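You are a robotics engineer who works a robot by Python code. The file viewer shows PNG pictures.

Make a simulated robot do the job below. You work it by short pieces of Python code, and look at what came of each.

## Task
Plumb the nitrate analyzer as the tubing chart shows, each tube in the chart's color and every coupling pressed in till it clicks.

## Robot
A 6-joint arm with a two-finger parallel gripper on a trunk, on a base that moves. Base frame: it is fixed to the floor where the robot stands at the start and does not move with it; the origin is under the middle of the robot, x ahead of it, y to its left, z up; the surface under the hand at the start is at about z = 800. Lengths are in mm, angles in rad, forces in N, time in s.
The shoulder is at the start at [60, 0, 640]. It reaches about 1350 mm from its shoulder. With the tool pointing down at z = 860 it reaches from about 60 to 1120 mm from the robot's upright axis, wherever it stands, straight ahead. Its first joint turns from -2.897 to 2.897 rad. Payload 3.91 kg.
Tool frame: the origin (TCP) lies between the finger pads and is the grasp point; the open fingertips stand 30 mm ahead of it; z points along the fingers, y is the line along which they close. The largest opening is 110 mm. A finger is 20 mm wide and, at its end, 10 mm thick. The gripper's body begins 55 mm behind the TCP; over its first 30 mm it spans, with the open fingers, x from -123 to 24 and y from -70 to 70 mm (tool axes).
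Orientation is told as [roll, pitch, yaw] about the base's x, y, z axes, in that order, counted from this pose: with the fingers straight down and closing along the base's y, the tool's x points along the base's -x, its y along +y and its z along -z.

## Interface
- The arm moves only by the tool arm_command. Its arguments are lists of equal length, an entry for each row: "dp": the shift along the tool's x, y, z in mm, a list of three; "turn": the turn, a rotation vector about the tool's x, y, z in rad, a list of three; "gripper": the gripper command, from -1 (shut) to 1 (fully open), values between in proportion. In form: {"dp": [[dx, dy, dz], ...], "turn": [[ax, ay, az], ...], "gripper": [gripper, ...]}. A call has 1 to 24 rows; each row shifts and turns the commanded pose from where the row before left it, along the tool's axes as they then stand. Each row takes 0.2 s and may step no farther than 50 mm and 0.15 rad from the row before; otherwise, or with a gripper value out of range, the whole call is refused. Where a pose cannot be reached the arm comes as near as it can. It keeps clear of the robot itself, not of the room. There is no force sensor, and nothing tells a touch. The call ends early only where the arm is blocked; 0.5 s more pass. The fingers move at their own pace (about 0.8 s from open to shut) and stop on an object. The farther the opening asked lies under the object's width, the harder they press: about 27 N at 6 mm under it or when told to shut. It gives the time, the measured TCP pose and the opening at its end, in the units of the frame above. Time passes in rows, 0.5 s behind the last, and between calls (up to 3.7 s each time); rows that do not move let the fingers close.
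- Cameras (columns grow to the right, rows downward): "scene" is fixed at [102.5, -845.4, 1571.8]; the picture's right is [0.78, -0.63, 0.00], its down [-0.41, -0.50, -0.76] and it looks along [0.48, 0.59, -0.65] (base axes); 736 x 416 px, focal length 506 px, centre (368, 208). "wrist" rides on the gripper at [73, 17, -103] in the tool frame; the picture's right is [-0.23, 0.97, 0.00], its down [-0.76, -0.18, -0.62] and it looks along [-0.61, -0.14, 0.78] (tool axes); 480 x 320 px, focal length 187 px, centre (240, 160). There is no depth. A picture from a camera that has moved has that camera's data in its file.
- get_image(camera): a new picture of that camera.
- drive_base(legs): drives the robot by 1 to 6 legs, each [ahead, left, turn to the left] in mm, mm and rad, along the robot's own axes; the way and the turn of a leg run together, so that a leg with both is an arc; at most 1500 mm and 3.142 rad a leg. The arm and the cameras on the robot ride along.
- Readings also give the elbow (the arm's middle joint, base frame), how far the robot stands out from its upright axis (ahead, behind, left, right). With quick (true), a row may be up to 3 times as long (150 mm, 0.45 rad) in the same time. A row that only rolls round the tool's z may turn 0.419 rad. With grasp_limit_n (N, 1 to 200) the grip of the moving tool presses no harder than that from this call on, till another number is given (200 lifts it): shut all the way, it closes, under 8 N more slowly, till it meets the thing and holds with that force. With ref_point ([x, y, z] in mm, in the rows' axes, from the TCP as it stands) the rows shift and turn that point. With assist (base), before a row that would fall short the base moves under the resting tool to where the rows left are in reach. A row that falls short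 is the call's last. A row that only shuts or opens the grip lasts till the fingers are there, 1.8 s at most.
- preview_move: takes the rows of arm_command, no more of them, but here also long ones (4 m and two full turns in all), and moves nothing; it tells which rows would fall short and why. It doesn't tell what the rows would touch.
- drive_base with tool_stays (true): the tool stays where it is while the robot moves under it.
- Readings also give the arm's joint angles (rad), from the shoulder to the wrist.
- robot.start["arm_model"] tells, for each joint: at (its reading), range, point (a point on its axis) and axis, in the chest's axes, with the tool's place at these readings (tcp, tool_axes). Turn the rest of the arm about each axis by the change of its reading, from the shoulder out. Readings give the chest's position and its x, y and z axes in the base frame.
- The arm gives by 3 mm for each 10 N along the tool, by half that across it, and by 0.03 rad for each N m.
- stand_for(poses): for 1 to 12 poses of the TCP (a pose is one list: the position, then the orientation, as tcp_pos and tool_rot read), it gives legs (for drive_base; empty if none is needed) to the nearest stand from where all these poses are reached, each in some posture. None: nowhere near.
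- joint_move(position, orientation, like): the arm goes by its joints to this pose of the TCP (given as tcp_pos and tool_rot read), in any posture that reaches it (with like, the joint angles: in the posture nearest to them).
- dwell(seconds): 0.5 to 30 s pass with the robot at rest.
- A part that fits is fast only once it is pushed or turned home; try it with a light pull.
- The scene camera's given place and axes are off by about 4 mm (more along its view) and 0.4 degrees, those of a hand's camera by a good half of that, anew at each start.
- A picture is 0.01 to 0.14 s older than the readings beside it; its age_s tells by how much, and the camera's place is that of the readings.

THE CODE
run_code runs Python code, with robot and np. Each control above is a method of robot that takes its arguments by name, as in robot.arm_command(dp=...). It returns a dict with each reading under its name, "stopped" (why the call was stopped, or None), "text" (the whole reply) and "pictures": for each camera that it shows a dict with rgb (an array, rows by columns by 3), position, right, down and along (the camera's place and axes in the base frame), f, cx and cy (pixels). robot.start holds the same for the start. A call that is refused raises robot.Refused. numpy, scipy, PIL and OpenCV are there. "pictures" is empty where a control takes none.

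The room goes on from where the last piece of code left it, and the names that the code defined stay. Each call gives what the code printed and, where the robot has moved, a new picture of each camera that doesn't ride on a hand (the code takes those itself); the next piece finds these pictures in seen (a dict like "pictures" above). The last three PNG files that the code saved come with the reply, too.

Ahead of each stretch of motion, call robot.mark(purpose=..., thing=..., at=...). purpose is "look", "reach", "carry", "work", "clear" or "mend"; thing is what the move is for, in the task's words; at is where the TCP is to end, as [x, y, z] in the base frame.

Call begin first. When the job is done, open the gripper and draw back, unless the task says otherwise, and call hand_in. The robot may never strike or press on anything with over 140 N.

Request:
begin()

```text
The code runs in /workdir/runs/start0.
time_s: 0.0
tcp_pos: [534.8, -358.3, 1043.0]
tool_rot: [0.003, 0.001, -0.001]
width: 109.9
joint angles: [0.648, -0.007, 0.0, 1.63, 0.0, 1.517, -0.648]
elbow: [92.1, -27.7, 1235.6]
robot x, y, heading: [-2.4, 1.4, -0.0]
stands out: [659.0, 305.0, 305.0, 428.0]
chest position: [61.7, -0.6, 639.0]
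chest axes: [[1.0, 0.0, -0.0026], [0.0, 1.0, 0.0012], [0.0026, -0.0012, 1.0]]
at 0 s; pictures: scene
```

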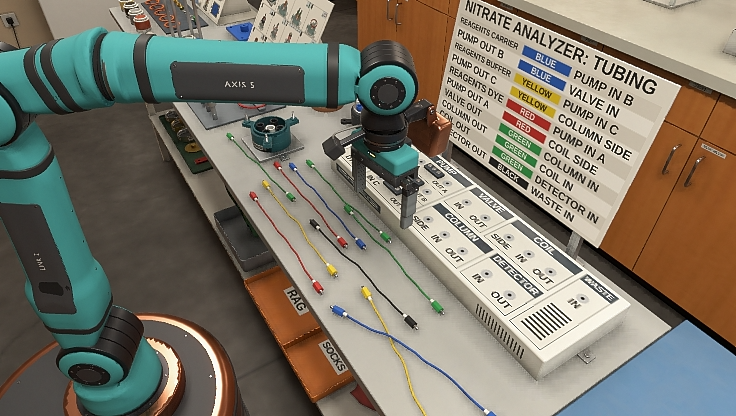

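```python
from PIL import Image
import cv2, json
print(robot.start.keys())
for k,v in robot.start.items():
    if k not in('pictures',): print(k, v)
def save(p,name,s=1,box=None):
    im=Image.fromarray(p['rgb'])
    if box: im=im.crop(box)
    im=im.resize((int(im.width*s),int(im.height*s)),Image.LANCZOS); im.save(name)
r=robot.get_image(camera='scene'); print(r.keys()); S0=r['pictures']['scene']
print({k:v for k,v in S0.items() if k!='rgb'})
r=robot.get_image(camera='wrist'); W0=r['pictures']['wrist']
print({k:v for k,v in W0.items() if k!='rgb'})
save(S0,'s.png',2.5); save(W0,'w.png',3); save(S0,'c.png',4,(430,0,700,260))
```

```text
dict_keys(['stopped', 'text', 'time_s', 'tcp_pos', 'tool_rot', 'width', 'joint angles', 'elbow', 'robot x, y, heading', 'stands out', 'chest position', 'chest axes', 'pictures', 'arm_model'])
stopped None
text time_s: 0.0
tcp_pos: [534.8, -358.3, 1043.0]
tool_rot: [0.003, 0.001, -0.001]
width: 109.9
joint angles: [0.648, -0.007, 0.0, 1.63, 0.0, 1.517, -0.648]
elbow: [92.1, -27.7, 1235.6]
robot x, y, heading: [-2.4, 1.4, -0.0]
stands out: [659.0, 305.0, 305.0, 428.0]
chest position: [61.7, -0.6, 639.0]
chest axes: [[1.0, 0.0, -0.0026], [0.0, 1.0, 0.0012], [0.0026, -0.0012, 1.0]]
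time_s 0.0
tcp_pos [534.8, -358.3, 1043.0]
tool_rot [0.003, 0.001, -0.001]
width 109.9
joint angles [0.648, -0.007, 0.0, 1.63, 0.0, 1.517, -0.648]
elbow [92.1, -27.7, 1235.6]
robot x, y, heading [-2.4, 1.4, -0.0]
stands out [659.0, 305.0, 305.0, 428.0]
chest position [61.7, -0.6, 639.0]
chest axes [[1.0, 0.0, -0.0026], [0.0, 1.0, 0.0012], [0.0026, -0.0012, 1.0]]
arm_model {'at': [0.64787, -0.00698, 0.0, 1.63049, 0.0007, 1.51669, -0.64804], 'range': [[-2.86234, 2.86234], [-1.46608, 2.05949], [0.0, 0.0], [0.03491, 2.56563], [-2.86234, 2.86234], [-2.00713, 2.00713], [-3.00197, 3.00197]], 'point': [[-1.3, 0.6, -149.3], [-1.7, 0.8, 0.7], [-3.1, 1.8, 178.5], [30.4, -23.9, 593.9], [171.7, -130.9, 631.3], [468.0, -355.2, 612.7], [468.3, -355.3, 542.7]], 'axis': [[0.0026, -0.0012, -1.0], [0.6036, 0.7973, 0.0006], [0.0, 0.0, 0.0], [0.6036, 0.7973, 0.0006], [0.7963, -0.6028, -0.05], [0.6036, 0.7973, 0.0012], [0.0041, -0.0015, -1.0]], 'slides': [False, False, False, False, False, False, False], 'tcp': [468.8, -355.5, 407.7], 'tool_axes': [[-1.0, 0.0, -0.0041], [0.0, 1.0, -0.0015], [0.0041, -0.0015, -1.0]]}
dict_keys(['stopped', 'text', 'taken', 'pictures'])
{'position': array([ 102.5, -845.4, 1571.8]), 'right': array([ 0.7756, -0.6312,  0.    ]), 'down': array([-0.4094, -0.5031, -0.7611]), 'along': array([ 0.4804,  0.5904, -0.6486]), 'f': 506.1, 'cx': 368.0, 'cy': 208.0, 'age_s': 0.047}
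{'position': array([ 460.7, -341.5, 1146.5]), 'right': array([0.2279, 0.9737, 0.0017]), 'down': array([ 0.7622, -0.1794,  0.622 ]), 'along': array([ 0.6059, -0.1404, -0.7831]), 'f': 187.3, 'cx': 240.0, 'cy': 160.0, 'age_s': 0.032}
at 0 s; pictures: s.png, w.png, c.png
```

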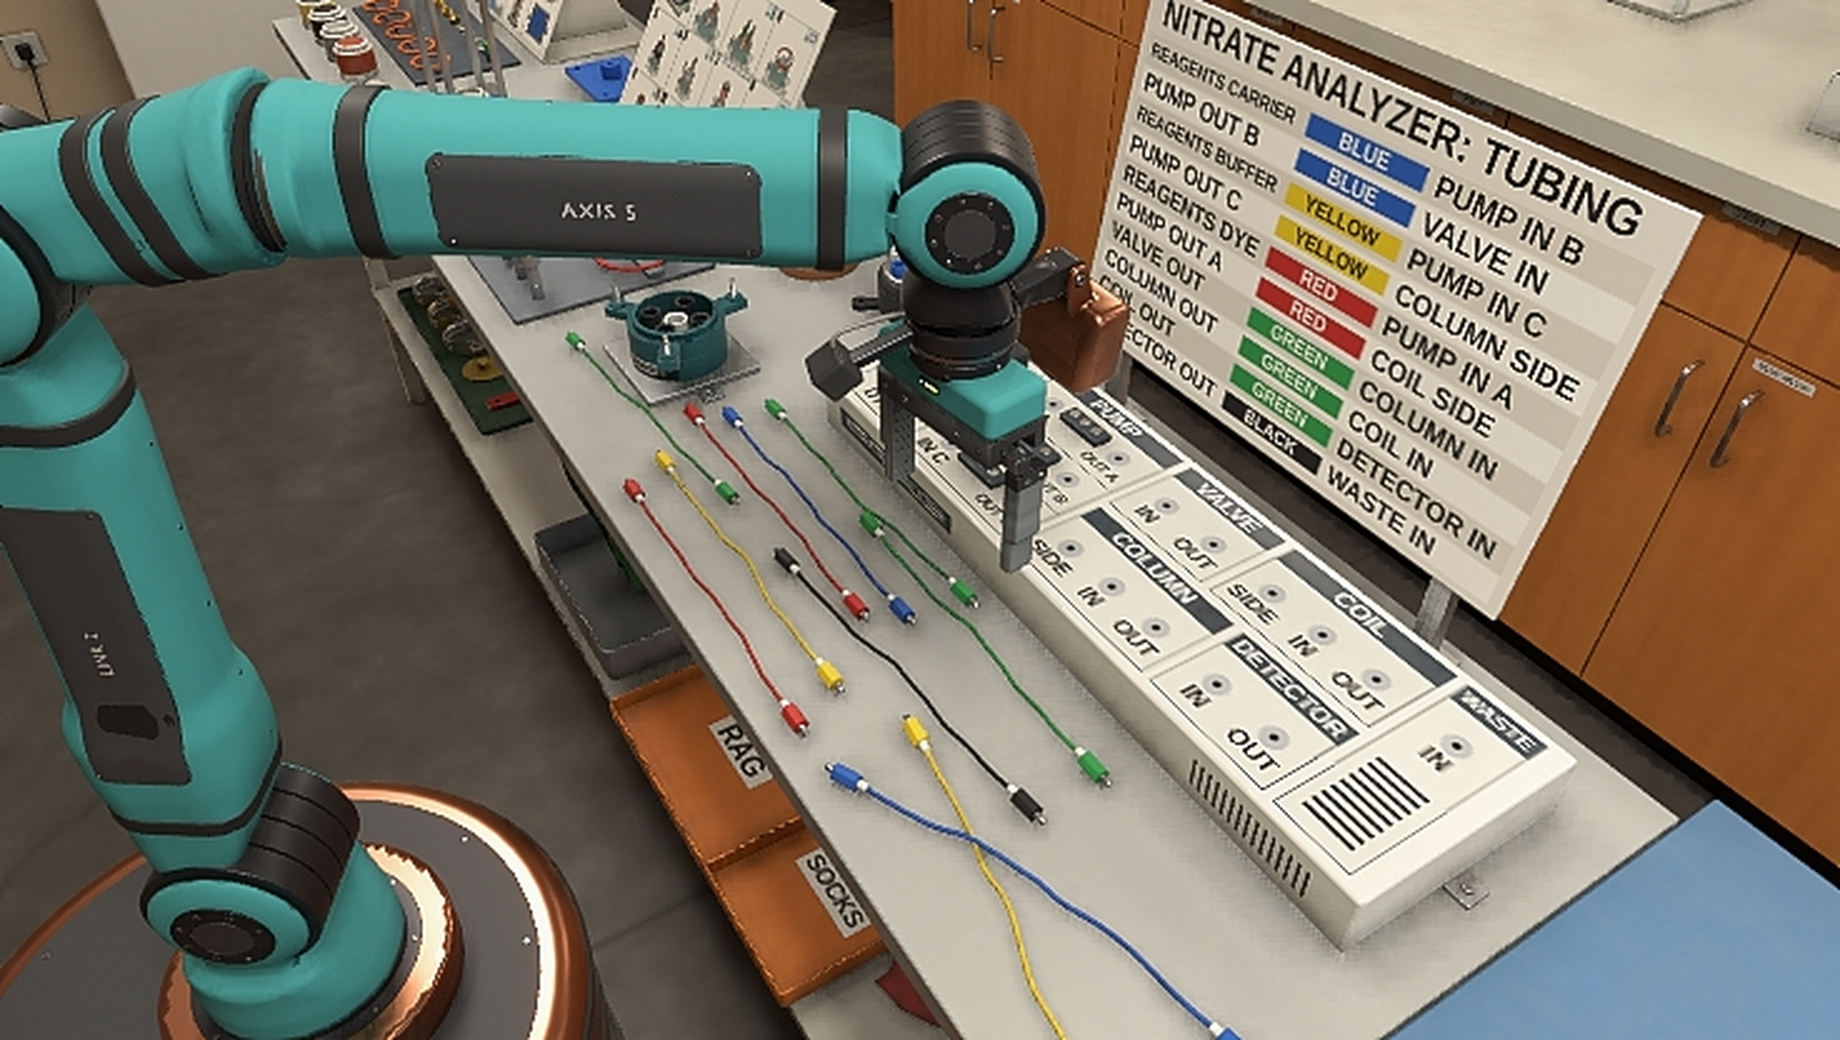

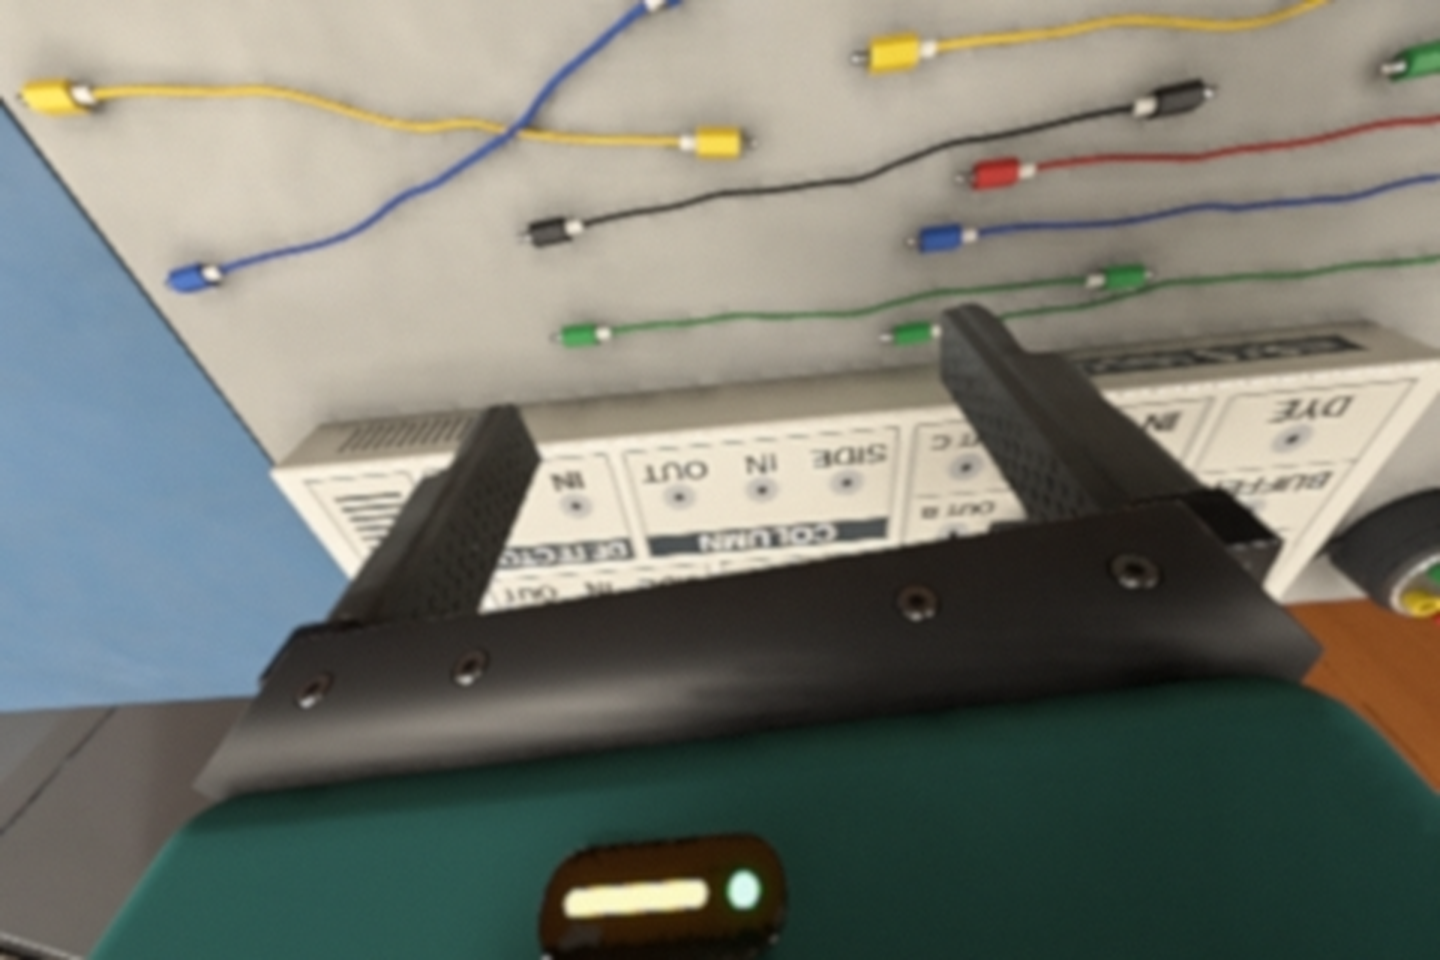

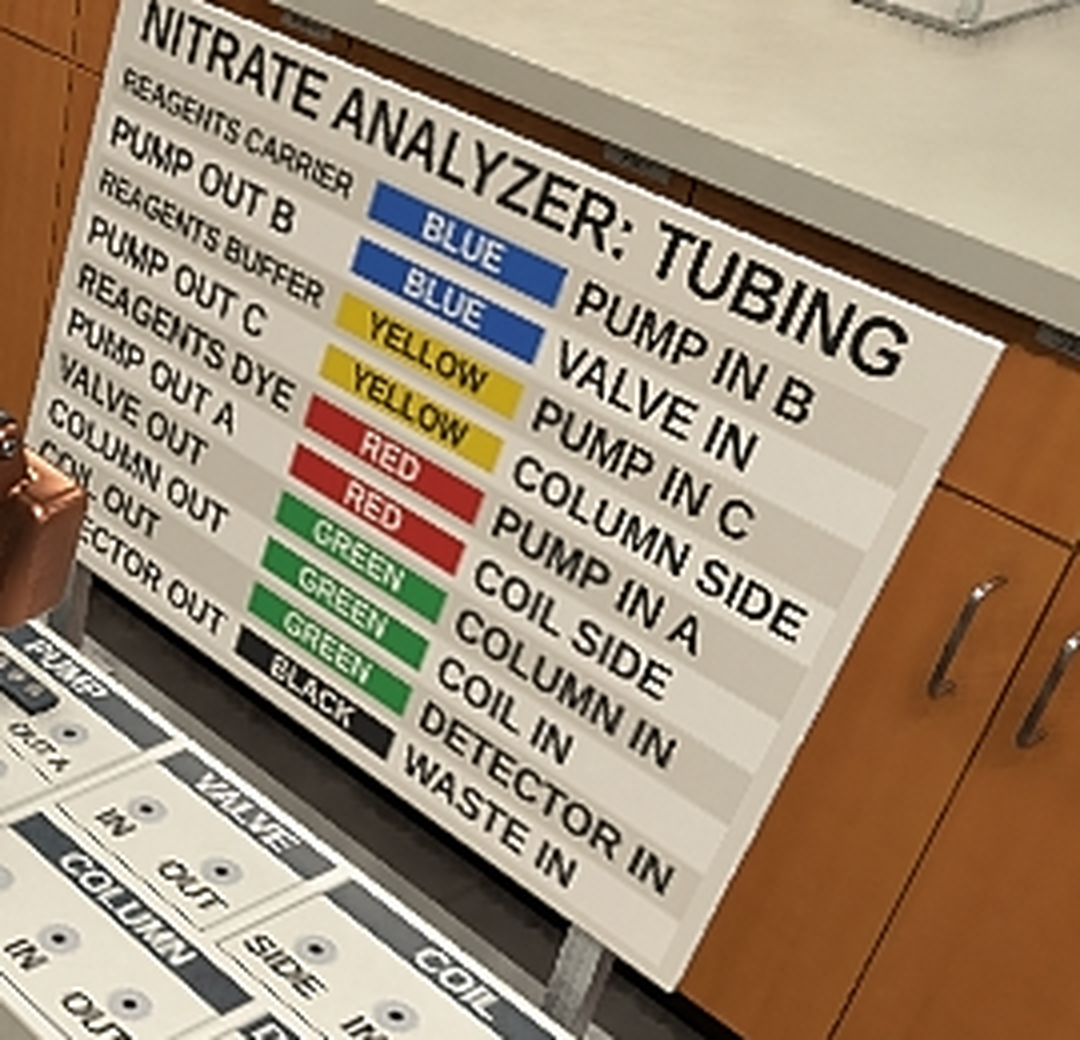

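```python
from scipy.spatial.transform import Rotation as Rot
def proj(p,X):
    X=np.asarray(X,float)-p['position']
    z=X@p['along']
    return np.stack([p['cx']+p['f']*(X@p['right'])/z, p['cy']+p['f']*(X@p['down'])/z],-1)
def ray(p,u,v):
    d=p['along']+p['right']*(u-p['cx'])/p['f']+p['down']*(v-p['cy'])/p['f']
    return d/np.linalg.norm(d)
def hit(p,u,v,z):
    d=ray(p,u,v); t=(z-p['position'][2])/d[2]; return p['position']+t*d
def tri(obs):
    A=np.zeros((3,3)); b=np.zeros(3)
    for p,u,v in obs:
        d=ray(p,u,v); M=np.eye(3)-np.outer(d,d); A+=M; b+=M@p['position']
    X=np.linalg.solve(A,b)
    return X,[np.round(proj(p,X)-[u,v],1) for p,u,v in obs]
def top(p,z,x0,x1,y0,y1,s=2,grid=50,name=None):
    # image: right = -y, up = +x
    ys=y1-(np.arange(int((y1-y0)*s))+.5)/s; xs=x1-(np.arange(int((x1-x0)*s))+.5)/s
    Y,X=np.meshgrid(ys,xs); P=np.stack([X,Y,np.full_like(X,z)],-1)
    uv=proj(p,P).astype(np.float32)-0.5
    im=cv2.remap(p['rgb'],uv[...,0],uv[...,1],cv2.INTER_CUBIC)
    im[((P-p['position'])@p['along'])<=0]=0
    im=np.ascontiguousarray(im)
    if grid:
        for x in range(int(np.ceil(x0/grid)*grid),int(x1)+1,grid):
            r=int((x1-x)*s); cv2.line(im,(0,r),(12,r),(255,0,255),1); cv2.putText(im,str(x),(14,r+4),0,0.45,(255,0,255),1)
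            for y in range(int(np.ceil(y0/grid)*grid),int(y1)+1,grid):
                cv2.drawMarker(im,(int((y1-y)*s),r),(255,0,255),cv2.MARKER_CROSS,5,1)
        for y in range(int(np.ceil(y0/grid)*grid),int(y1)+1,grid):
            c=int((y1-y)*s); cv2.line(im,(c,0),(c,12),(255,0,255),1); cv2.putText(im,str(y),(c-15,26),0,0.45,(255,0,255),1)
    if name: Image.fromarray(im).save(name)
    return im
top(S0,806,330,950,-800,300,1.7,name='t1.png')
top(W0,806,330,950,-800,300,1.7,name='t2.png')
save(S0,'g.png',7,(310,30,470,240))
```

```text
at 0 s; pictures: t1.png, t2.png, g.png
```

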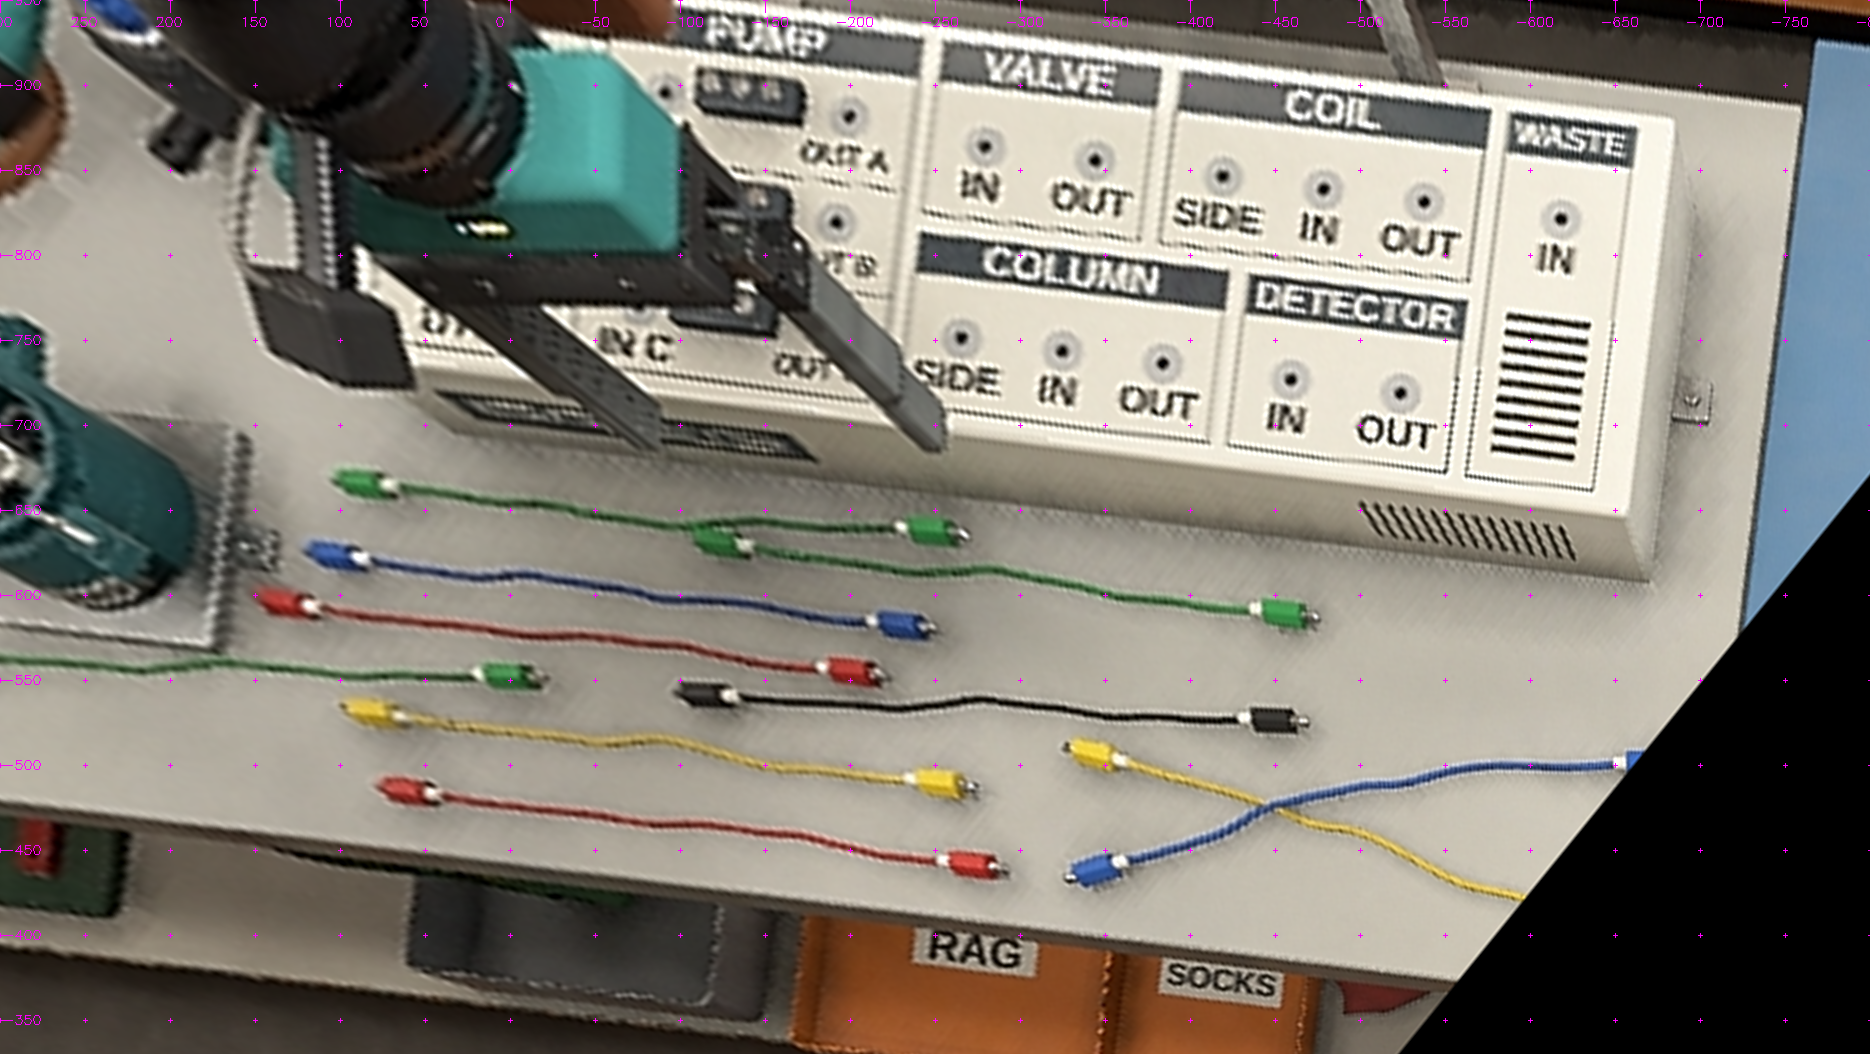

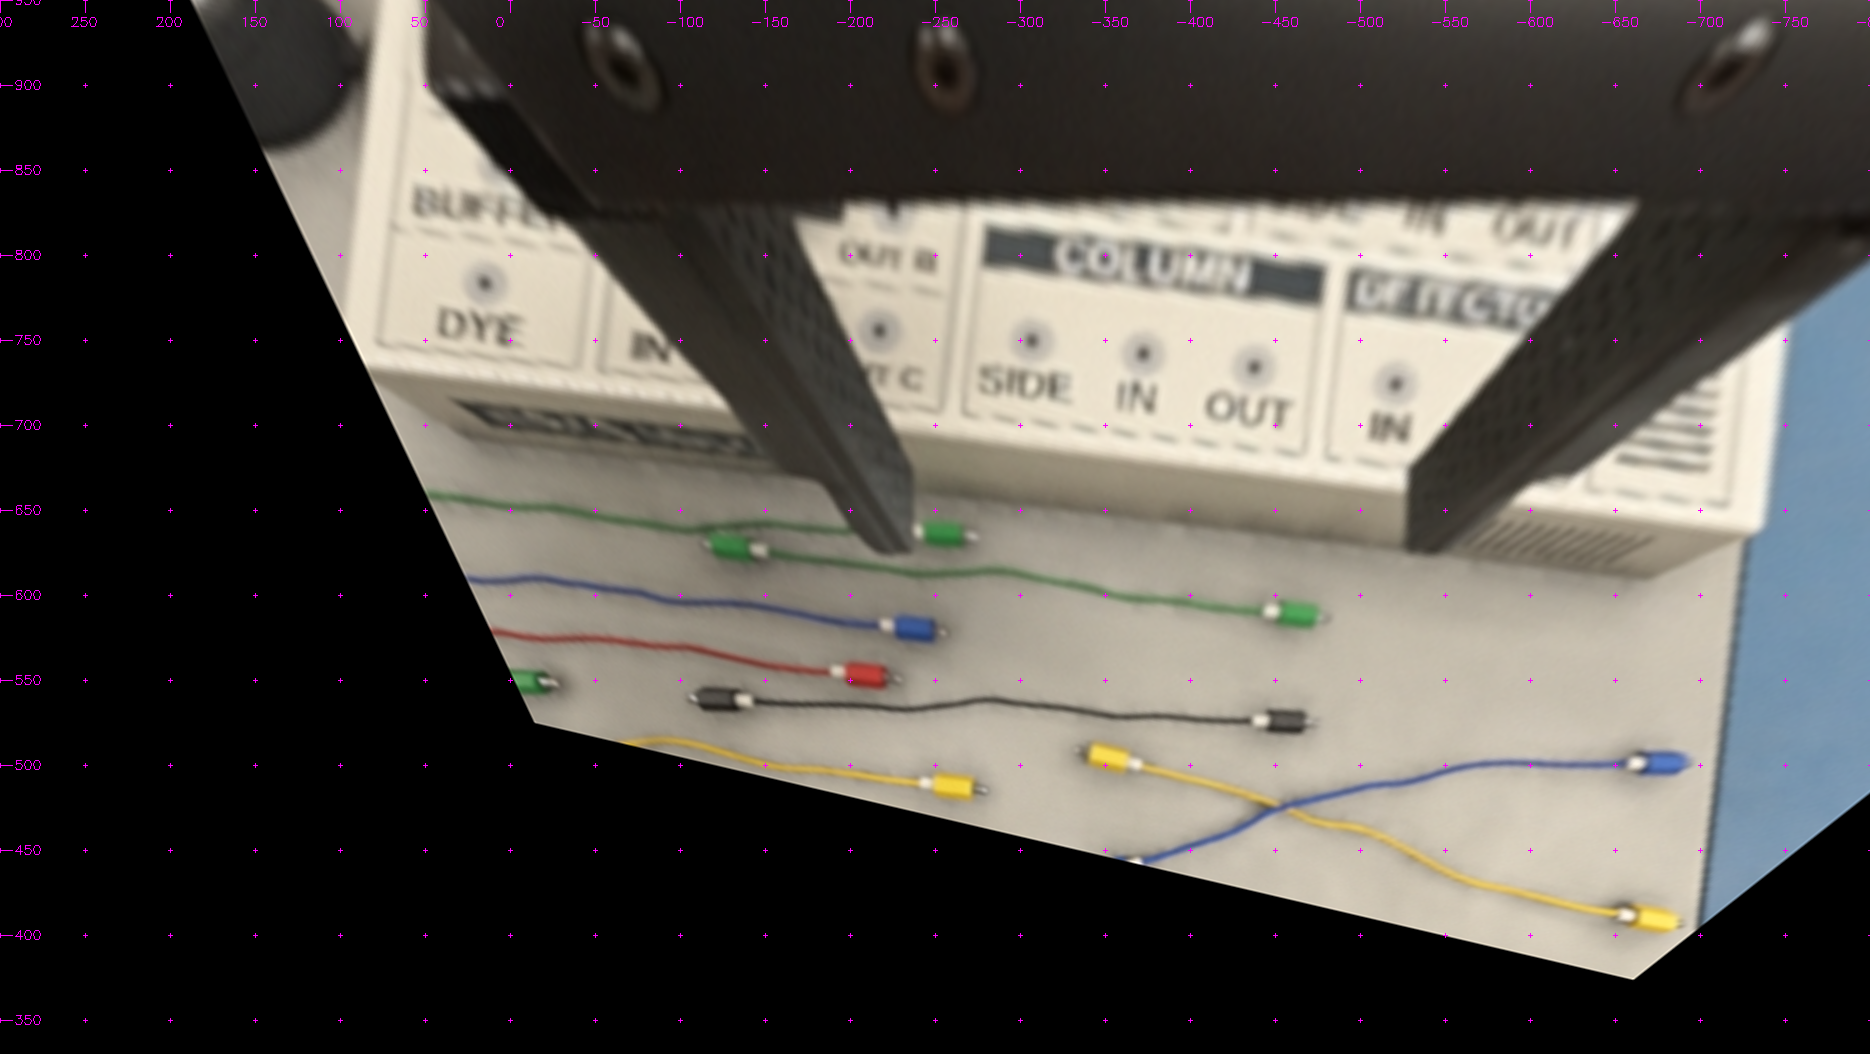

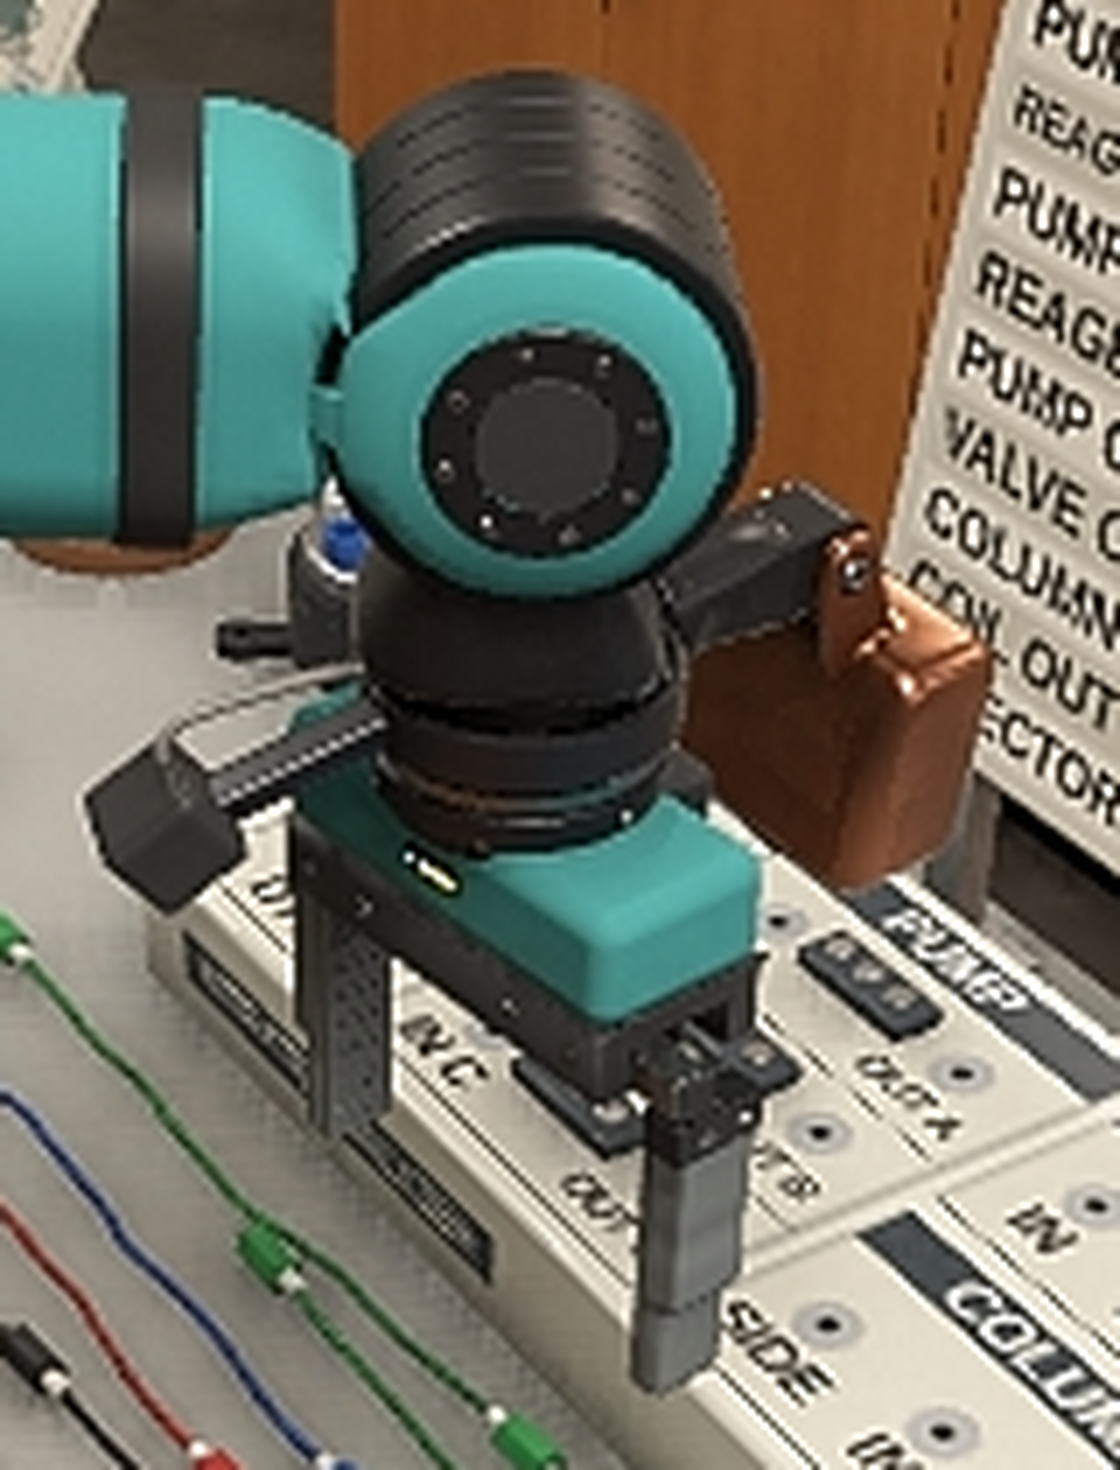

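```python
R0=np.diag([-1.,1,-1])
def RofRPY(rpy): return Rot.from_euler('xyz',rpy).as_matrix()@R0
def RPYofR(R): return Rot.from_matrix(R@R0.T).as_euler('xyz')
def topuv(p,z,x,y): return proj(p,[x,y,z])
def px2xy(c,r,x1=950,y1=300,s=1.7): return x1-r/s, y1-c/s
pairs={'colside':((961,338),(1031,341)),'colin':((1062,351),(1143,354)),'colout':((1163,363),(1254,367)),'detin':((1291,380),(1396,384)),
'g1collar':((1256,608),(1271,611)),'bkcollar':((1245,717),(1260,720)),'ycollar':((1119,760),(1135,764)),'y2collar':((910,778),(925,783)),'rcollar':((822,667),(837,671)),'bcollar':((873,621),(886,625)),'b2collar':((1620,763),(1636,763))}
for k,(a,b) in pairs.items():
    ua=topuv(S0,806,*px2xy(*a)); ub=topuv(W0,806,*px2xy(*b))
    print(k,*[np.round(x,1) for x in tri([(S0,*ua),(W0,*ub)])])
T=np.array(robot.start['tcp_pos']); R=RofRPY(robot.start['tool_rot'])
# copper corners: intersect rays with planes y_tool=const
def toolhit(p,u,v,T,R,ax,val):
    o=R.T@(p['position']-T); d=R.T@ray(p,u,v); t=(val-o[ax])/d[ax]; return o+t*d
cs={'bot_near':(845,888),'bot_far':(945,850),'top_far':(988,650),'top_near':(905,685),'cam_bot':(168,912),'cam_l':(85,810),'cam_r':(243,850),'cam_top':(165,735),'ftip_l':(635,1370),'ftip_m':(660,1395),'ftip_r':(715,1362),'hinge':(853,572)}
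for k,(c,r) in cs.items():
    u,v=310+c/7,30+r/7
    print(k,[np.round(toolhit(S0,u,v,T,R,1,y)[[0,2]]).tolist() for y in (-65,-55,-45,-35,-25,0,17,30)])
save(W0,'w1.png',10,(270,0,420,90))
save(S0,'s1.png',10,(310,240,460,340))
```

```text
colside [ 697.4 -312.8  868.4] [[-0.2  0.2]
 [ 0.1  0.4]]
colin [ 691.3 -366.8  867.7] [[-0.2  0.1]
 [ 0.   0.2]]
colout [ 685.9 -420.6  866.5] [[-0.1  0.1]
 [ 0.   0.2]]
detin [ 677.7 -489.5  865.9] [[-0. -0.]
 [ 0. -0.]]
g1collar [ 586.2 -444.2  816.3] [[ 0.1 -0.1]
 [ 0.  -0.2]]
bkcollar [ 523.7 -437.8  815.9] [[ 0.4 -0.2]
 [ 0.  -0.6]]
ycollar [ 498.1 -366.1  817.7] [[ 0.6 -0.2]
 [ 0.2 -1. ]]
y2collar [ 487.  -246.7  818.8] [[ 0.8  0. ]
 [ 0.8 -1.4]]
rcollar [ 549.5 -198.3  822. ] [[ 0.8 -0. ]
 [ 0.8 -1.1]]
bcollar [ 576.2 -226.   820.9] [[ 0.4 -0.1]
 [ 0.3 -0.6]]
b2collar [ 499.1 -654.9  812.9] [[ 0.7 -0.5]
 [-0.1 -0.9]]
bot_near [[-31.0, -101.0], [-42.0, -91.0], [-53.0, -80.0], [-64.0, -70.0], [-75.0, -60.0], [-102.0, -35.0], [-121.0, -17.0], [-135.0, -4.0]]
bot_far [[-61.0, -97.0], [-73.0, -87.0], [-85.0, -77.0], [-96.0, -67.0], [-108.0, -56.0], [-137.0, -31.0], [-157.0, -13.0], [-172.0, 0.0]]
top_far [[-67.0, -145.0], [-79.0, -136.0], [-91.0, -127.0], [-103.0, -118.0], [-114.0, -108.0], [-144.0, -86.0], [-164.0, -70.0], [-180.0, -58.0]]
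top_near [[-42.0, -146.0], [-54.0, -137.0], [-65.0, -128.0], [-76.0, -119.0], [-88.0, -109.0], [-116.0, -87.0], [-135.0, -71.0], [-150.0, -59.0]]
cam_bot [[143.0, -171.0], [136.0, -163.0], [129.0, -154.0], [122.0, -146.0], [115.0, -137.0], [98.0, -116.0], [87.0, -101.0], [78.0, -90.0]]
cam_l [[159.0, -199.0], [152.0, -191.0], [146.0, -183.0], [139.0, -175.0], [133.0, -168.0], [117.0, -148.0], [105.0, -135.0], [97.0, -124.0]]
cam_r [[126.0, -177.0], [119.0, -169.0], [112.0, -160.0], [104.0, -152.0], [97.0, -144.0], [79.0, -123.0], [67.0, -108.0], [57.0, -98.0]]
cam_top [[142.0, -207.0], [135.0, -199.0], [128.0, -192.0], [121.0, -184.0], [114.0, -176.0], [97.0, -157.0], [85.0, -144.0], [76.0, -134.0]]
ftip_l [[23.0, 7.0], [13.0, 20.0], [3.0, 32.0], [-7.0, 45.0], [-16.0, 58.0], [-41.0, 90.0], [-57.0, 111.0], [-70.0, 128.0]]
ftip_m [[14.0, 19.0], [4.0, 32.0], [-6.0, 45.0], [-16.0, 59.0], [-26.0, 72.0], [-50.0, 104.0], [-67.0, 126.0], [-80.0, 143.0]]
ftip_r [[-3.0, 19.0], [-13.0, 32.0], [-23.0, 45.0], [-34.0, 58.0], [-44.0, 71.0], [-70.0, 104.0], [-88.0, 126.0], [-101.0, 143.0]]
hinge [[-24.0, -179.0], [-34.0, -171.0], [-45.0, -162.0], [-56.0, -154.0], [-67.0, -145.0], [-94.0, -125.0], [-112.0, -110.0], [-127.0, -100.0]]
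at 0 s; pictures: w1.png, s1.png
```

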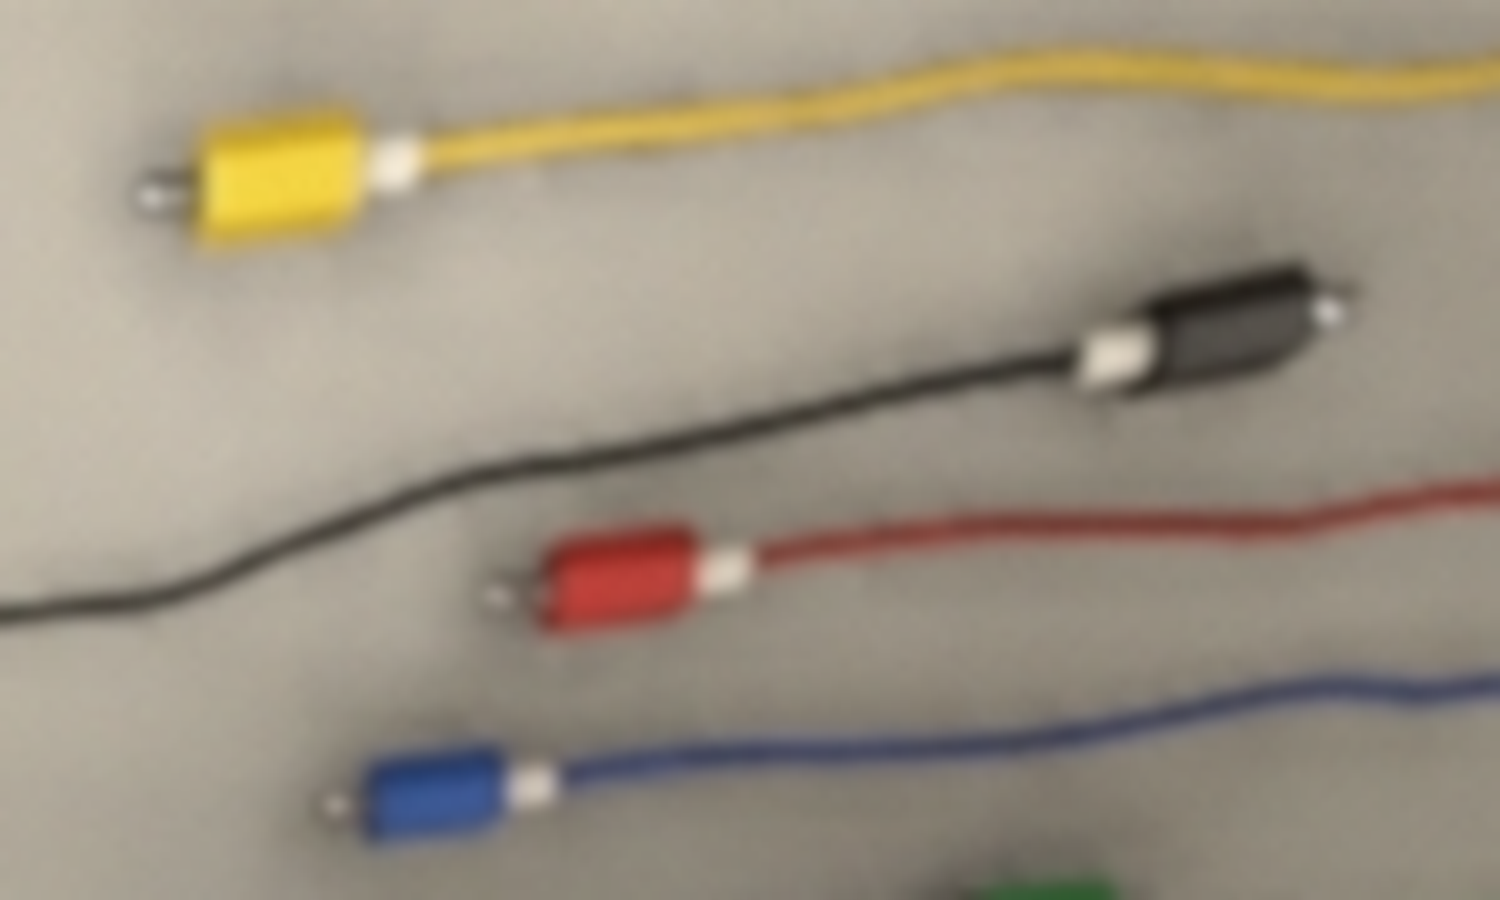

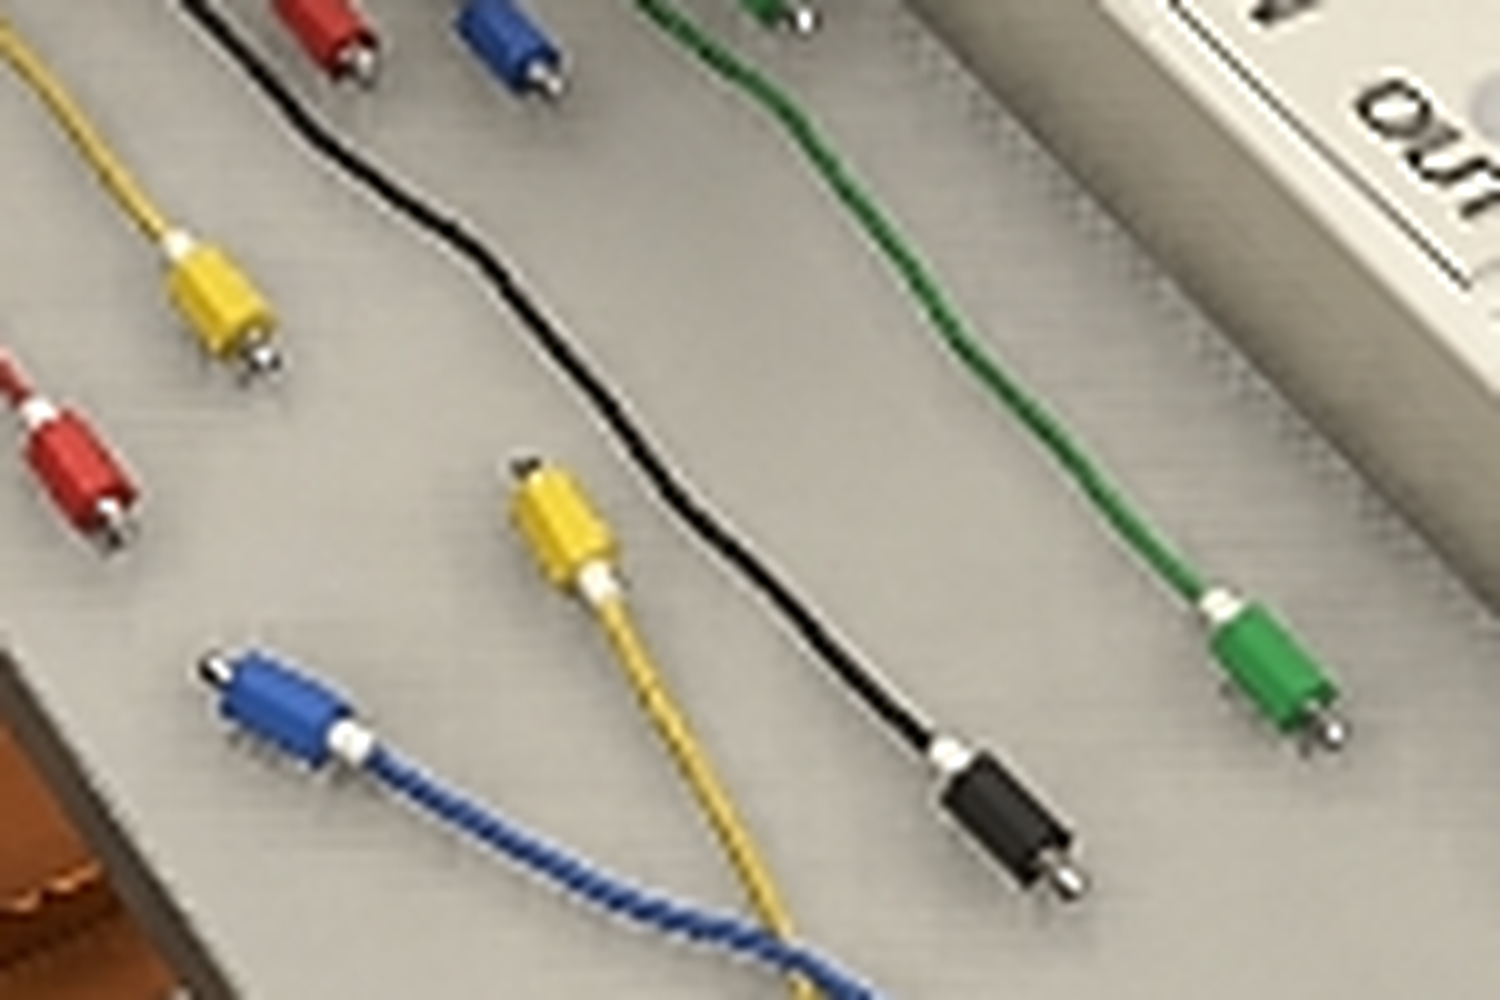

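```python
a=top(S0,866,560,950,-750,150,2,name='t1.png')
b=top(W0,866,560,950,-750,150,2,name='t2.png')
top(S0,815,330,950,-300,600,1.7,name='t3.png')
# chart corners: assume it stands parallel to analyzer's back; look at posts
for k,(c,r) in {'chart_br':(1497,620),'chart_tr':(1703,215),'post_r_top':(1445,590),'post_r_low':(1430,645),'chart_bl':(1122,357)}.items():
    print(k,[np.round(hit(S0,c/2.5,r/2.5,z)).tolist() for z in (866,900,930,960,1200,1250)])
```

```text
chart_br [[901.0, -584.0, 866.0], [862.0, -596.0, 900.0], [829.0, -607.0, 930.0], [795.0, -619.0, 960.0], [523.0, -708.0, 1200.0], [467.0, -726.0, 1250.0]]
chart_tr [[1710.0, -358.0, 866.0], [1632.0, -382.0, 900.0], [1564.0, -402.0, 930.0], [1496.0, -423.0, 960.0], [949.0, -589.0, 1200.0], [835.0, -623.0, 1250.0]]
post_r_top [[899.0, -538.0, 866.0], [861.0, -553.0, 900.0], [827.0, -566.0, 930.0], [793.0, -579.0, 960.0], [522.0, -684.0, 1200.0], [466.0, -705.0, 1250.0]]
post_r_low [[836.0, -566.0, 866.0], [801.0, -580.0, 900.0], [770.0, -592.0, 930.0], [739.0, -603.0, 960.0], [489.0, -698.0, 1200.0], [437.0, -718.0, 1250.0]]
chart_bl [[945.0, -135.0, 866.0], [904.0, -169.0, 900.0], [868.0, -199.0, 930.0], [833.0, -229.0, 960.0], [546.0, -471.0, 1200.0], [487.0, -521.0, 1250.0]]
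at 0 s; pictures: t1.png, t2.png, t3.png
```

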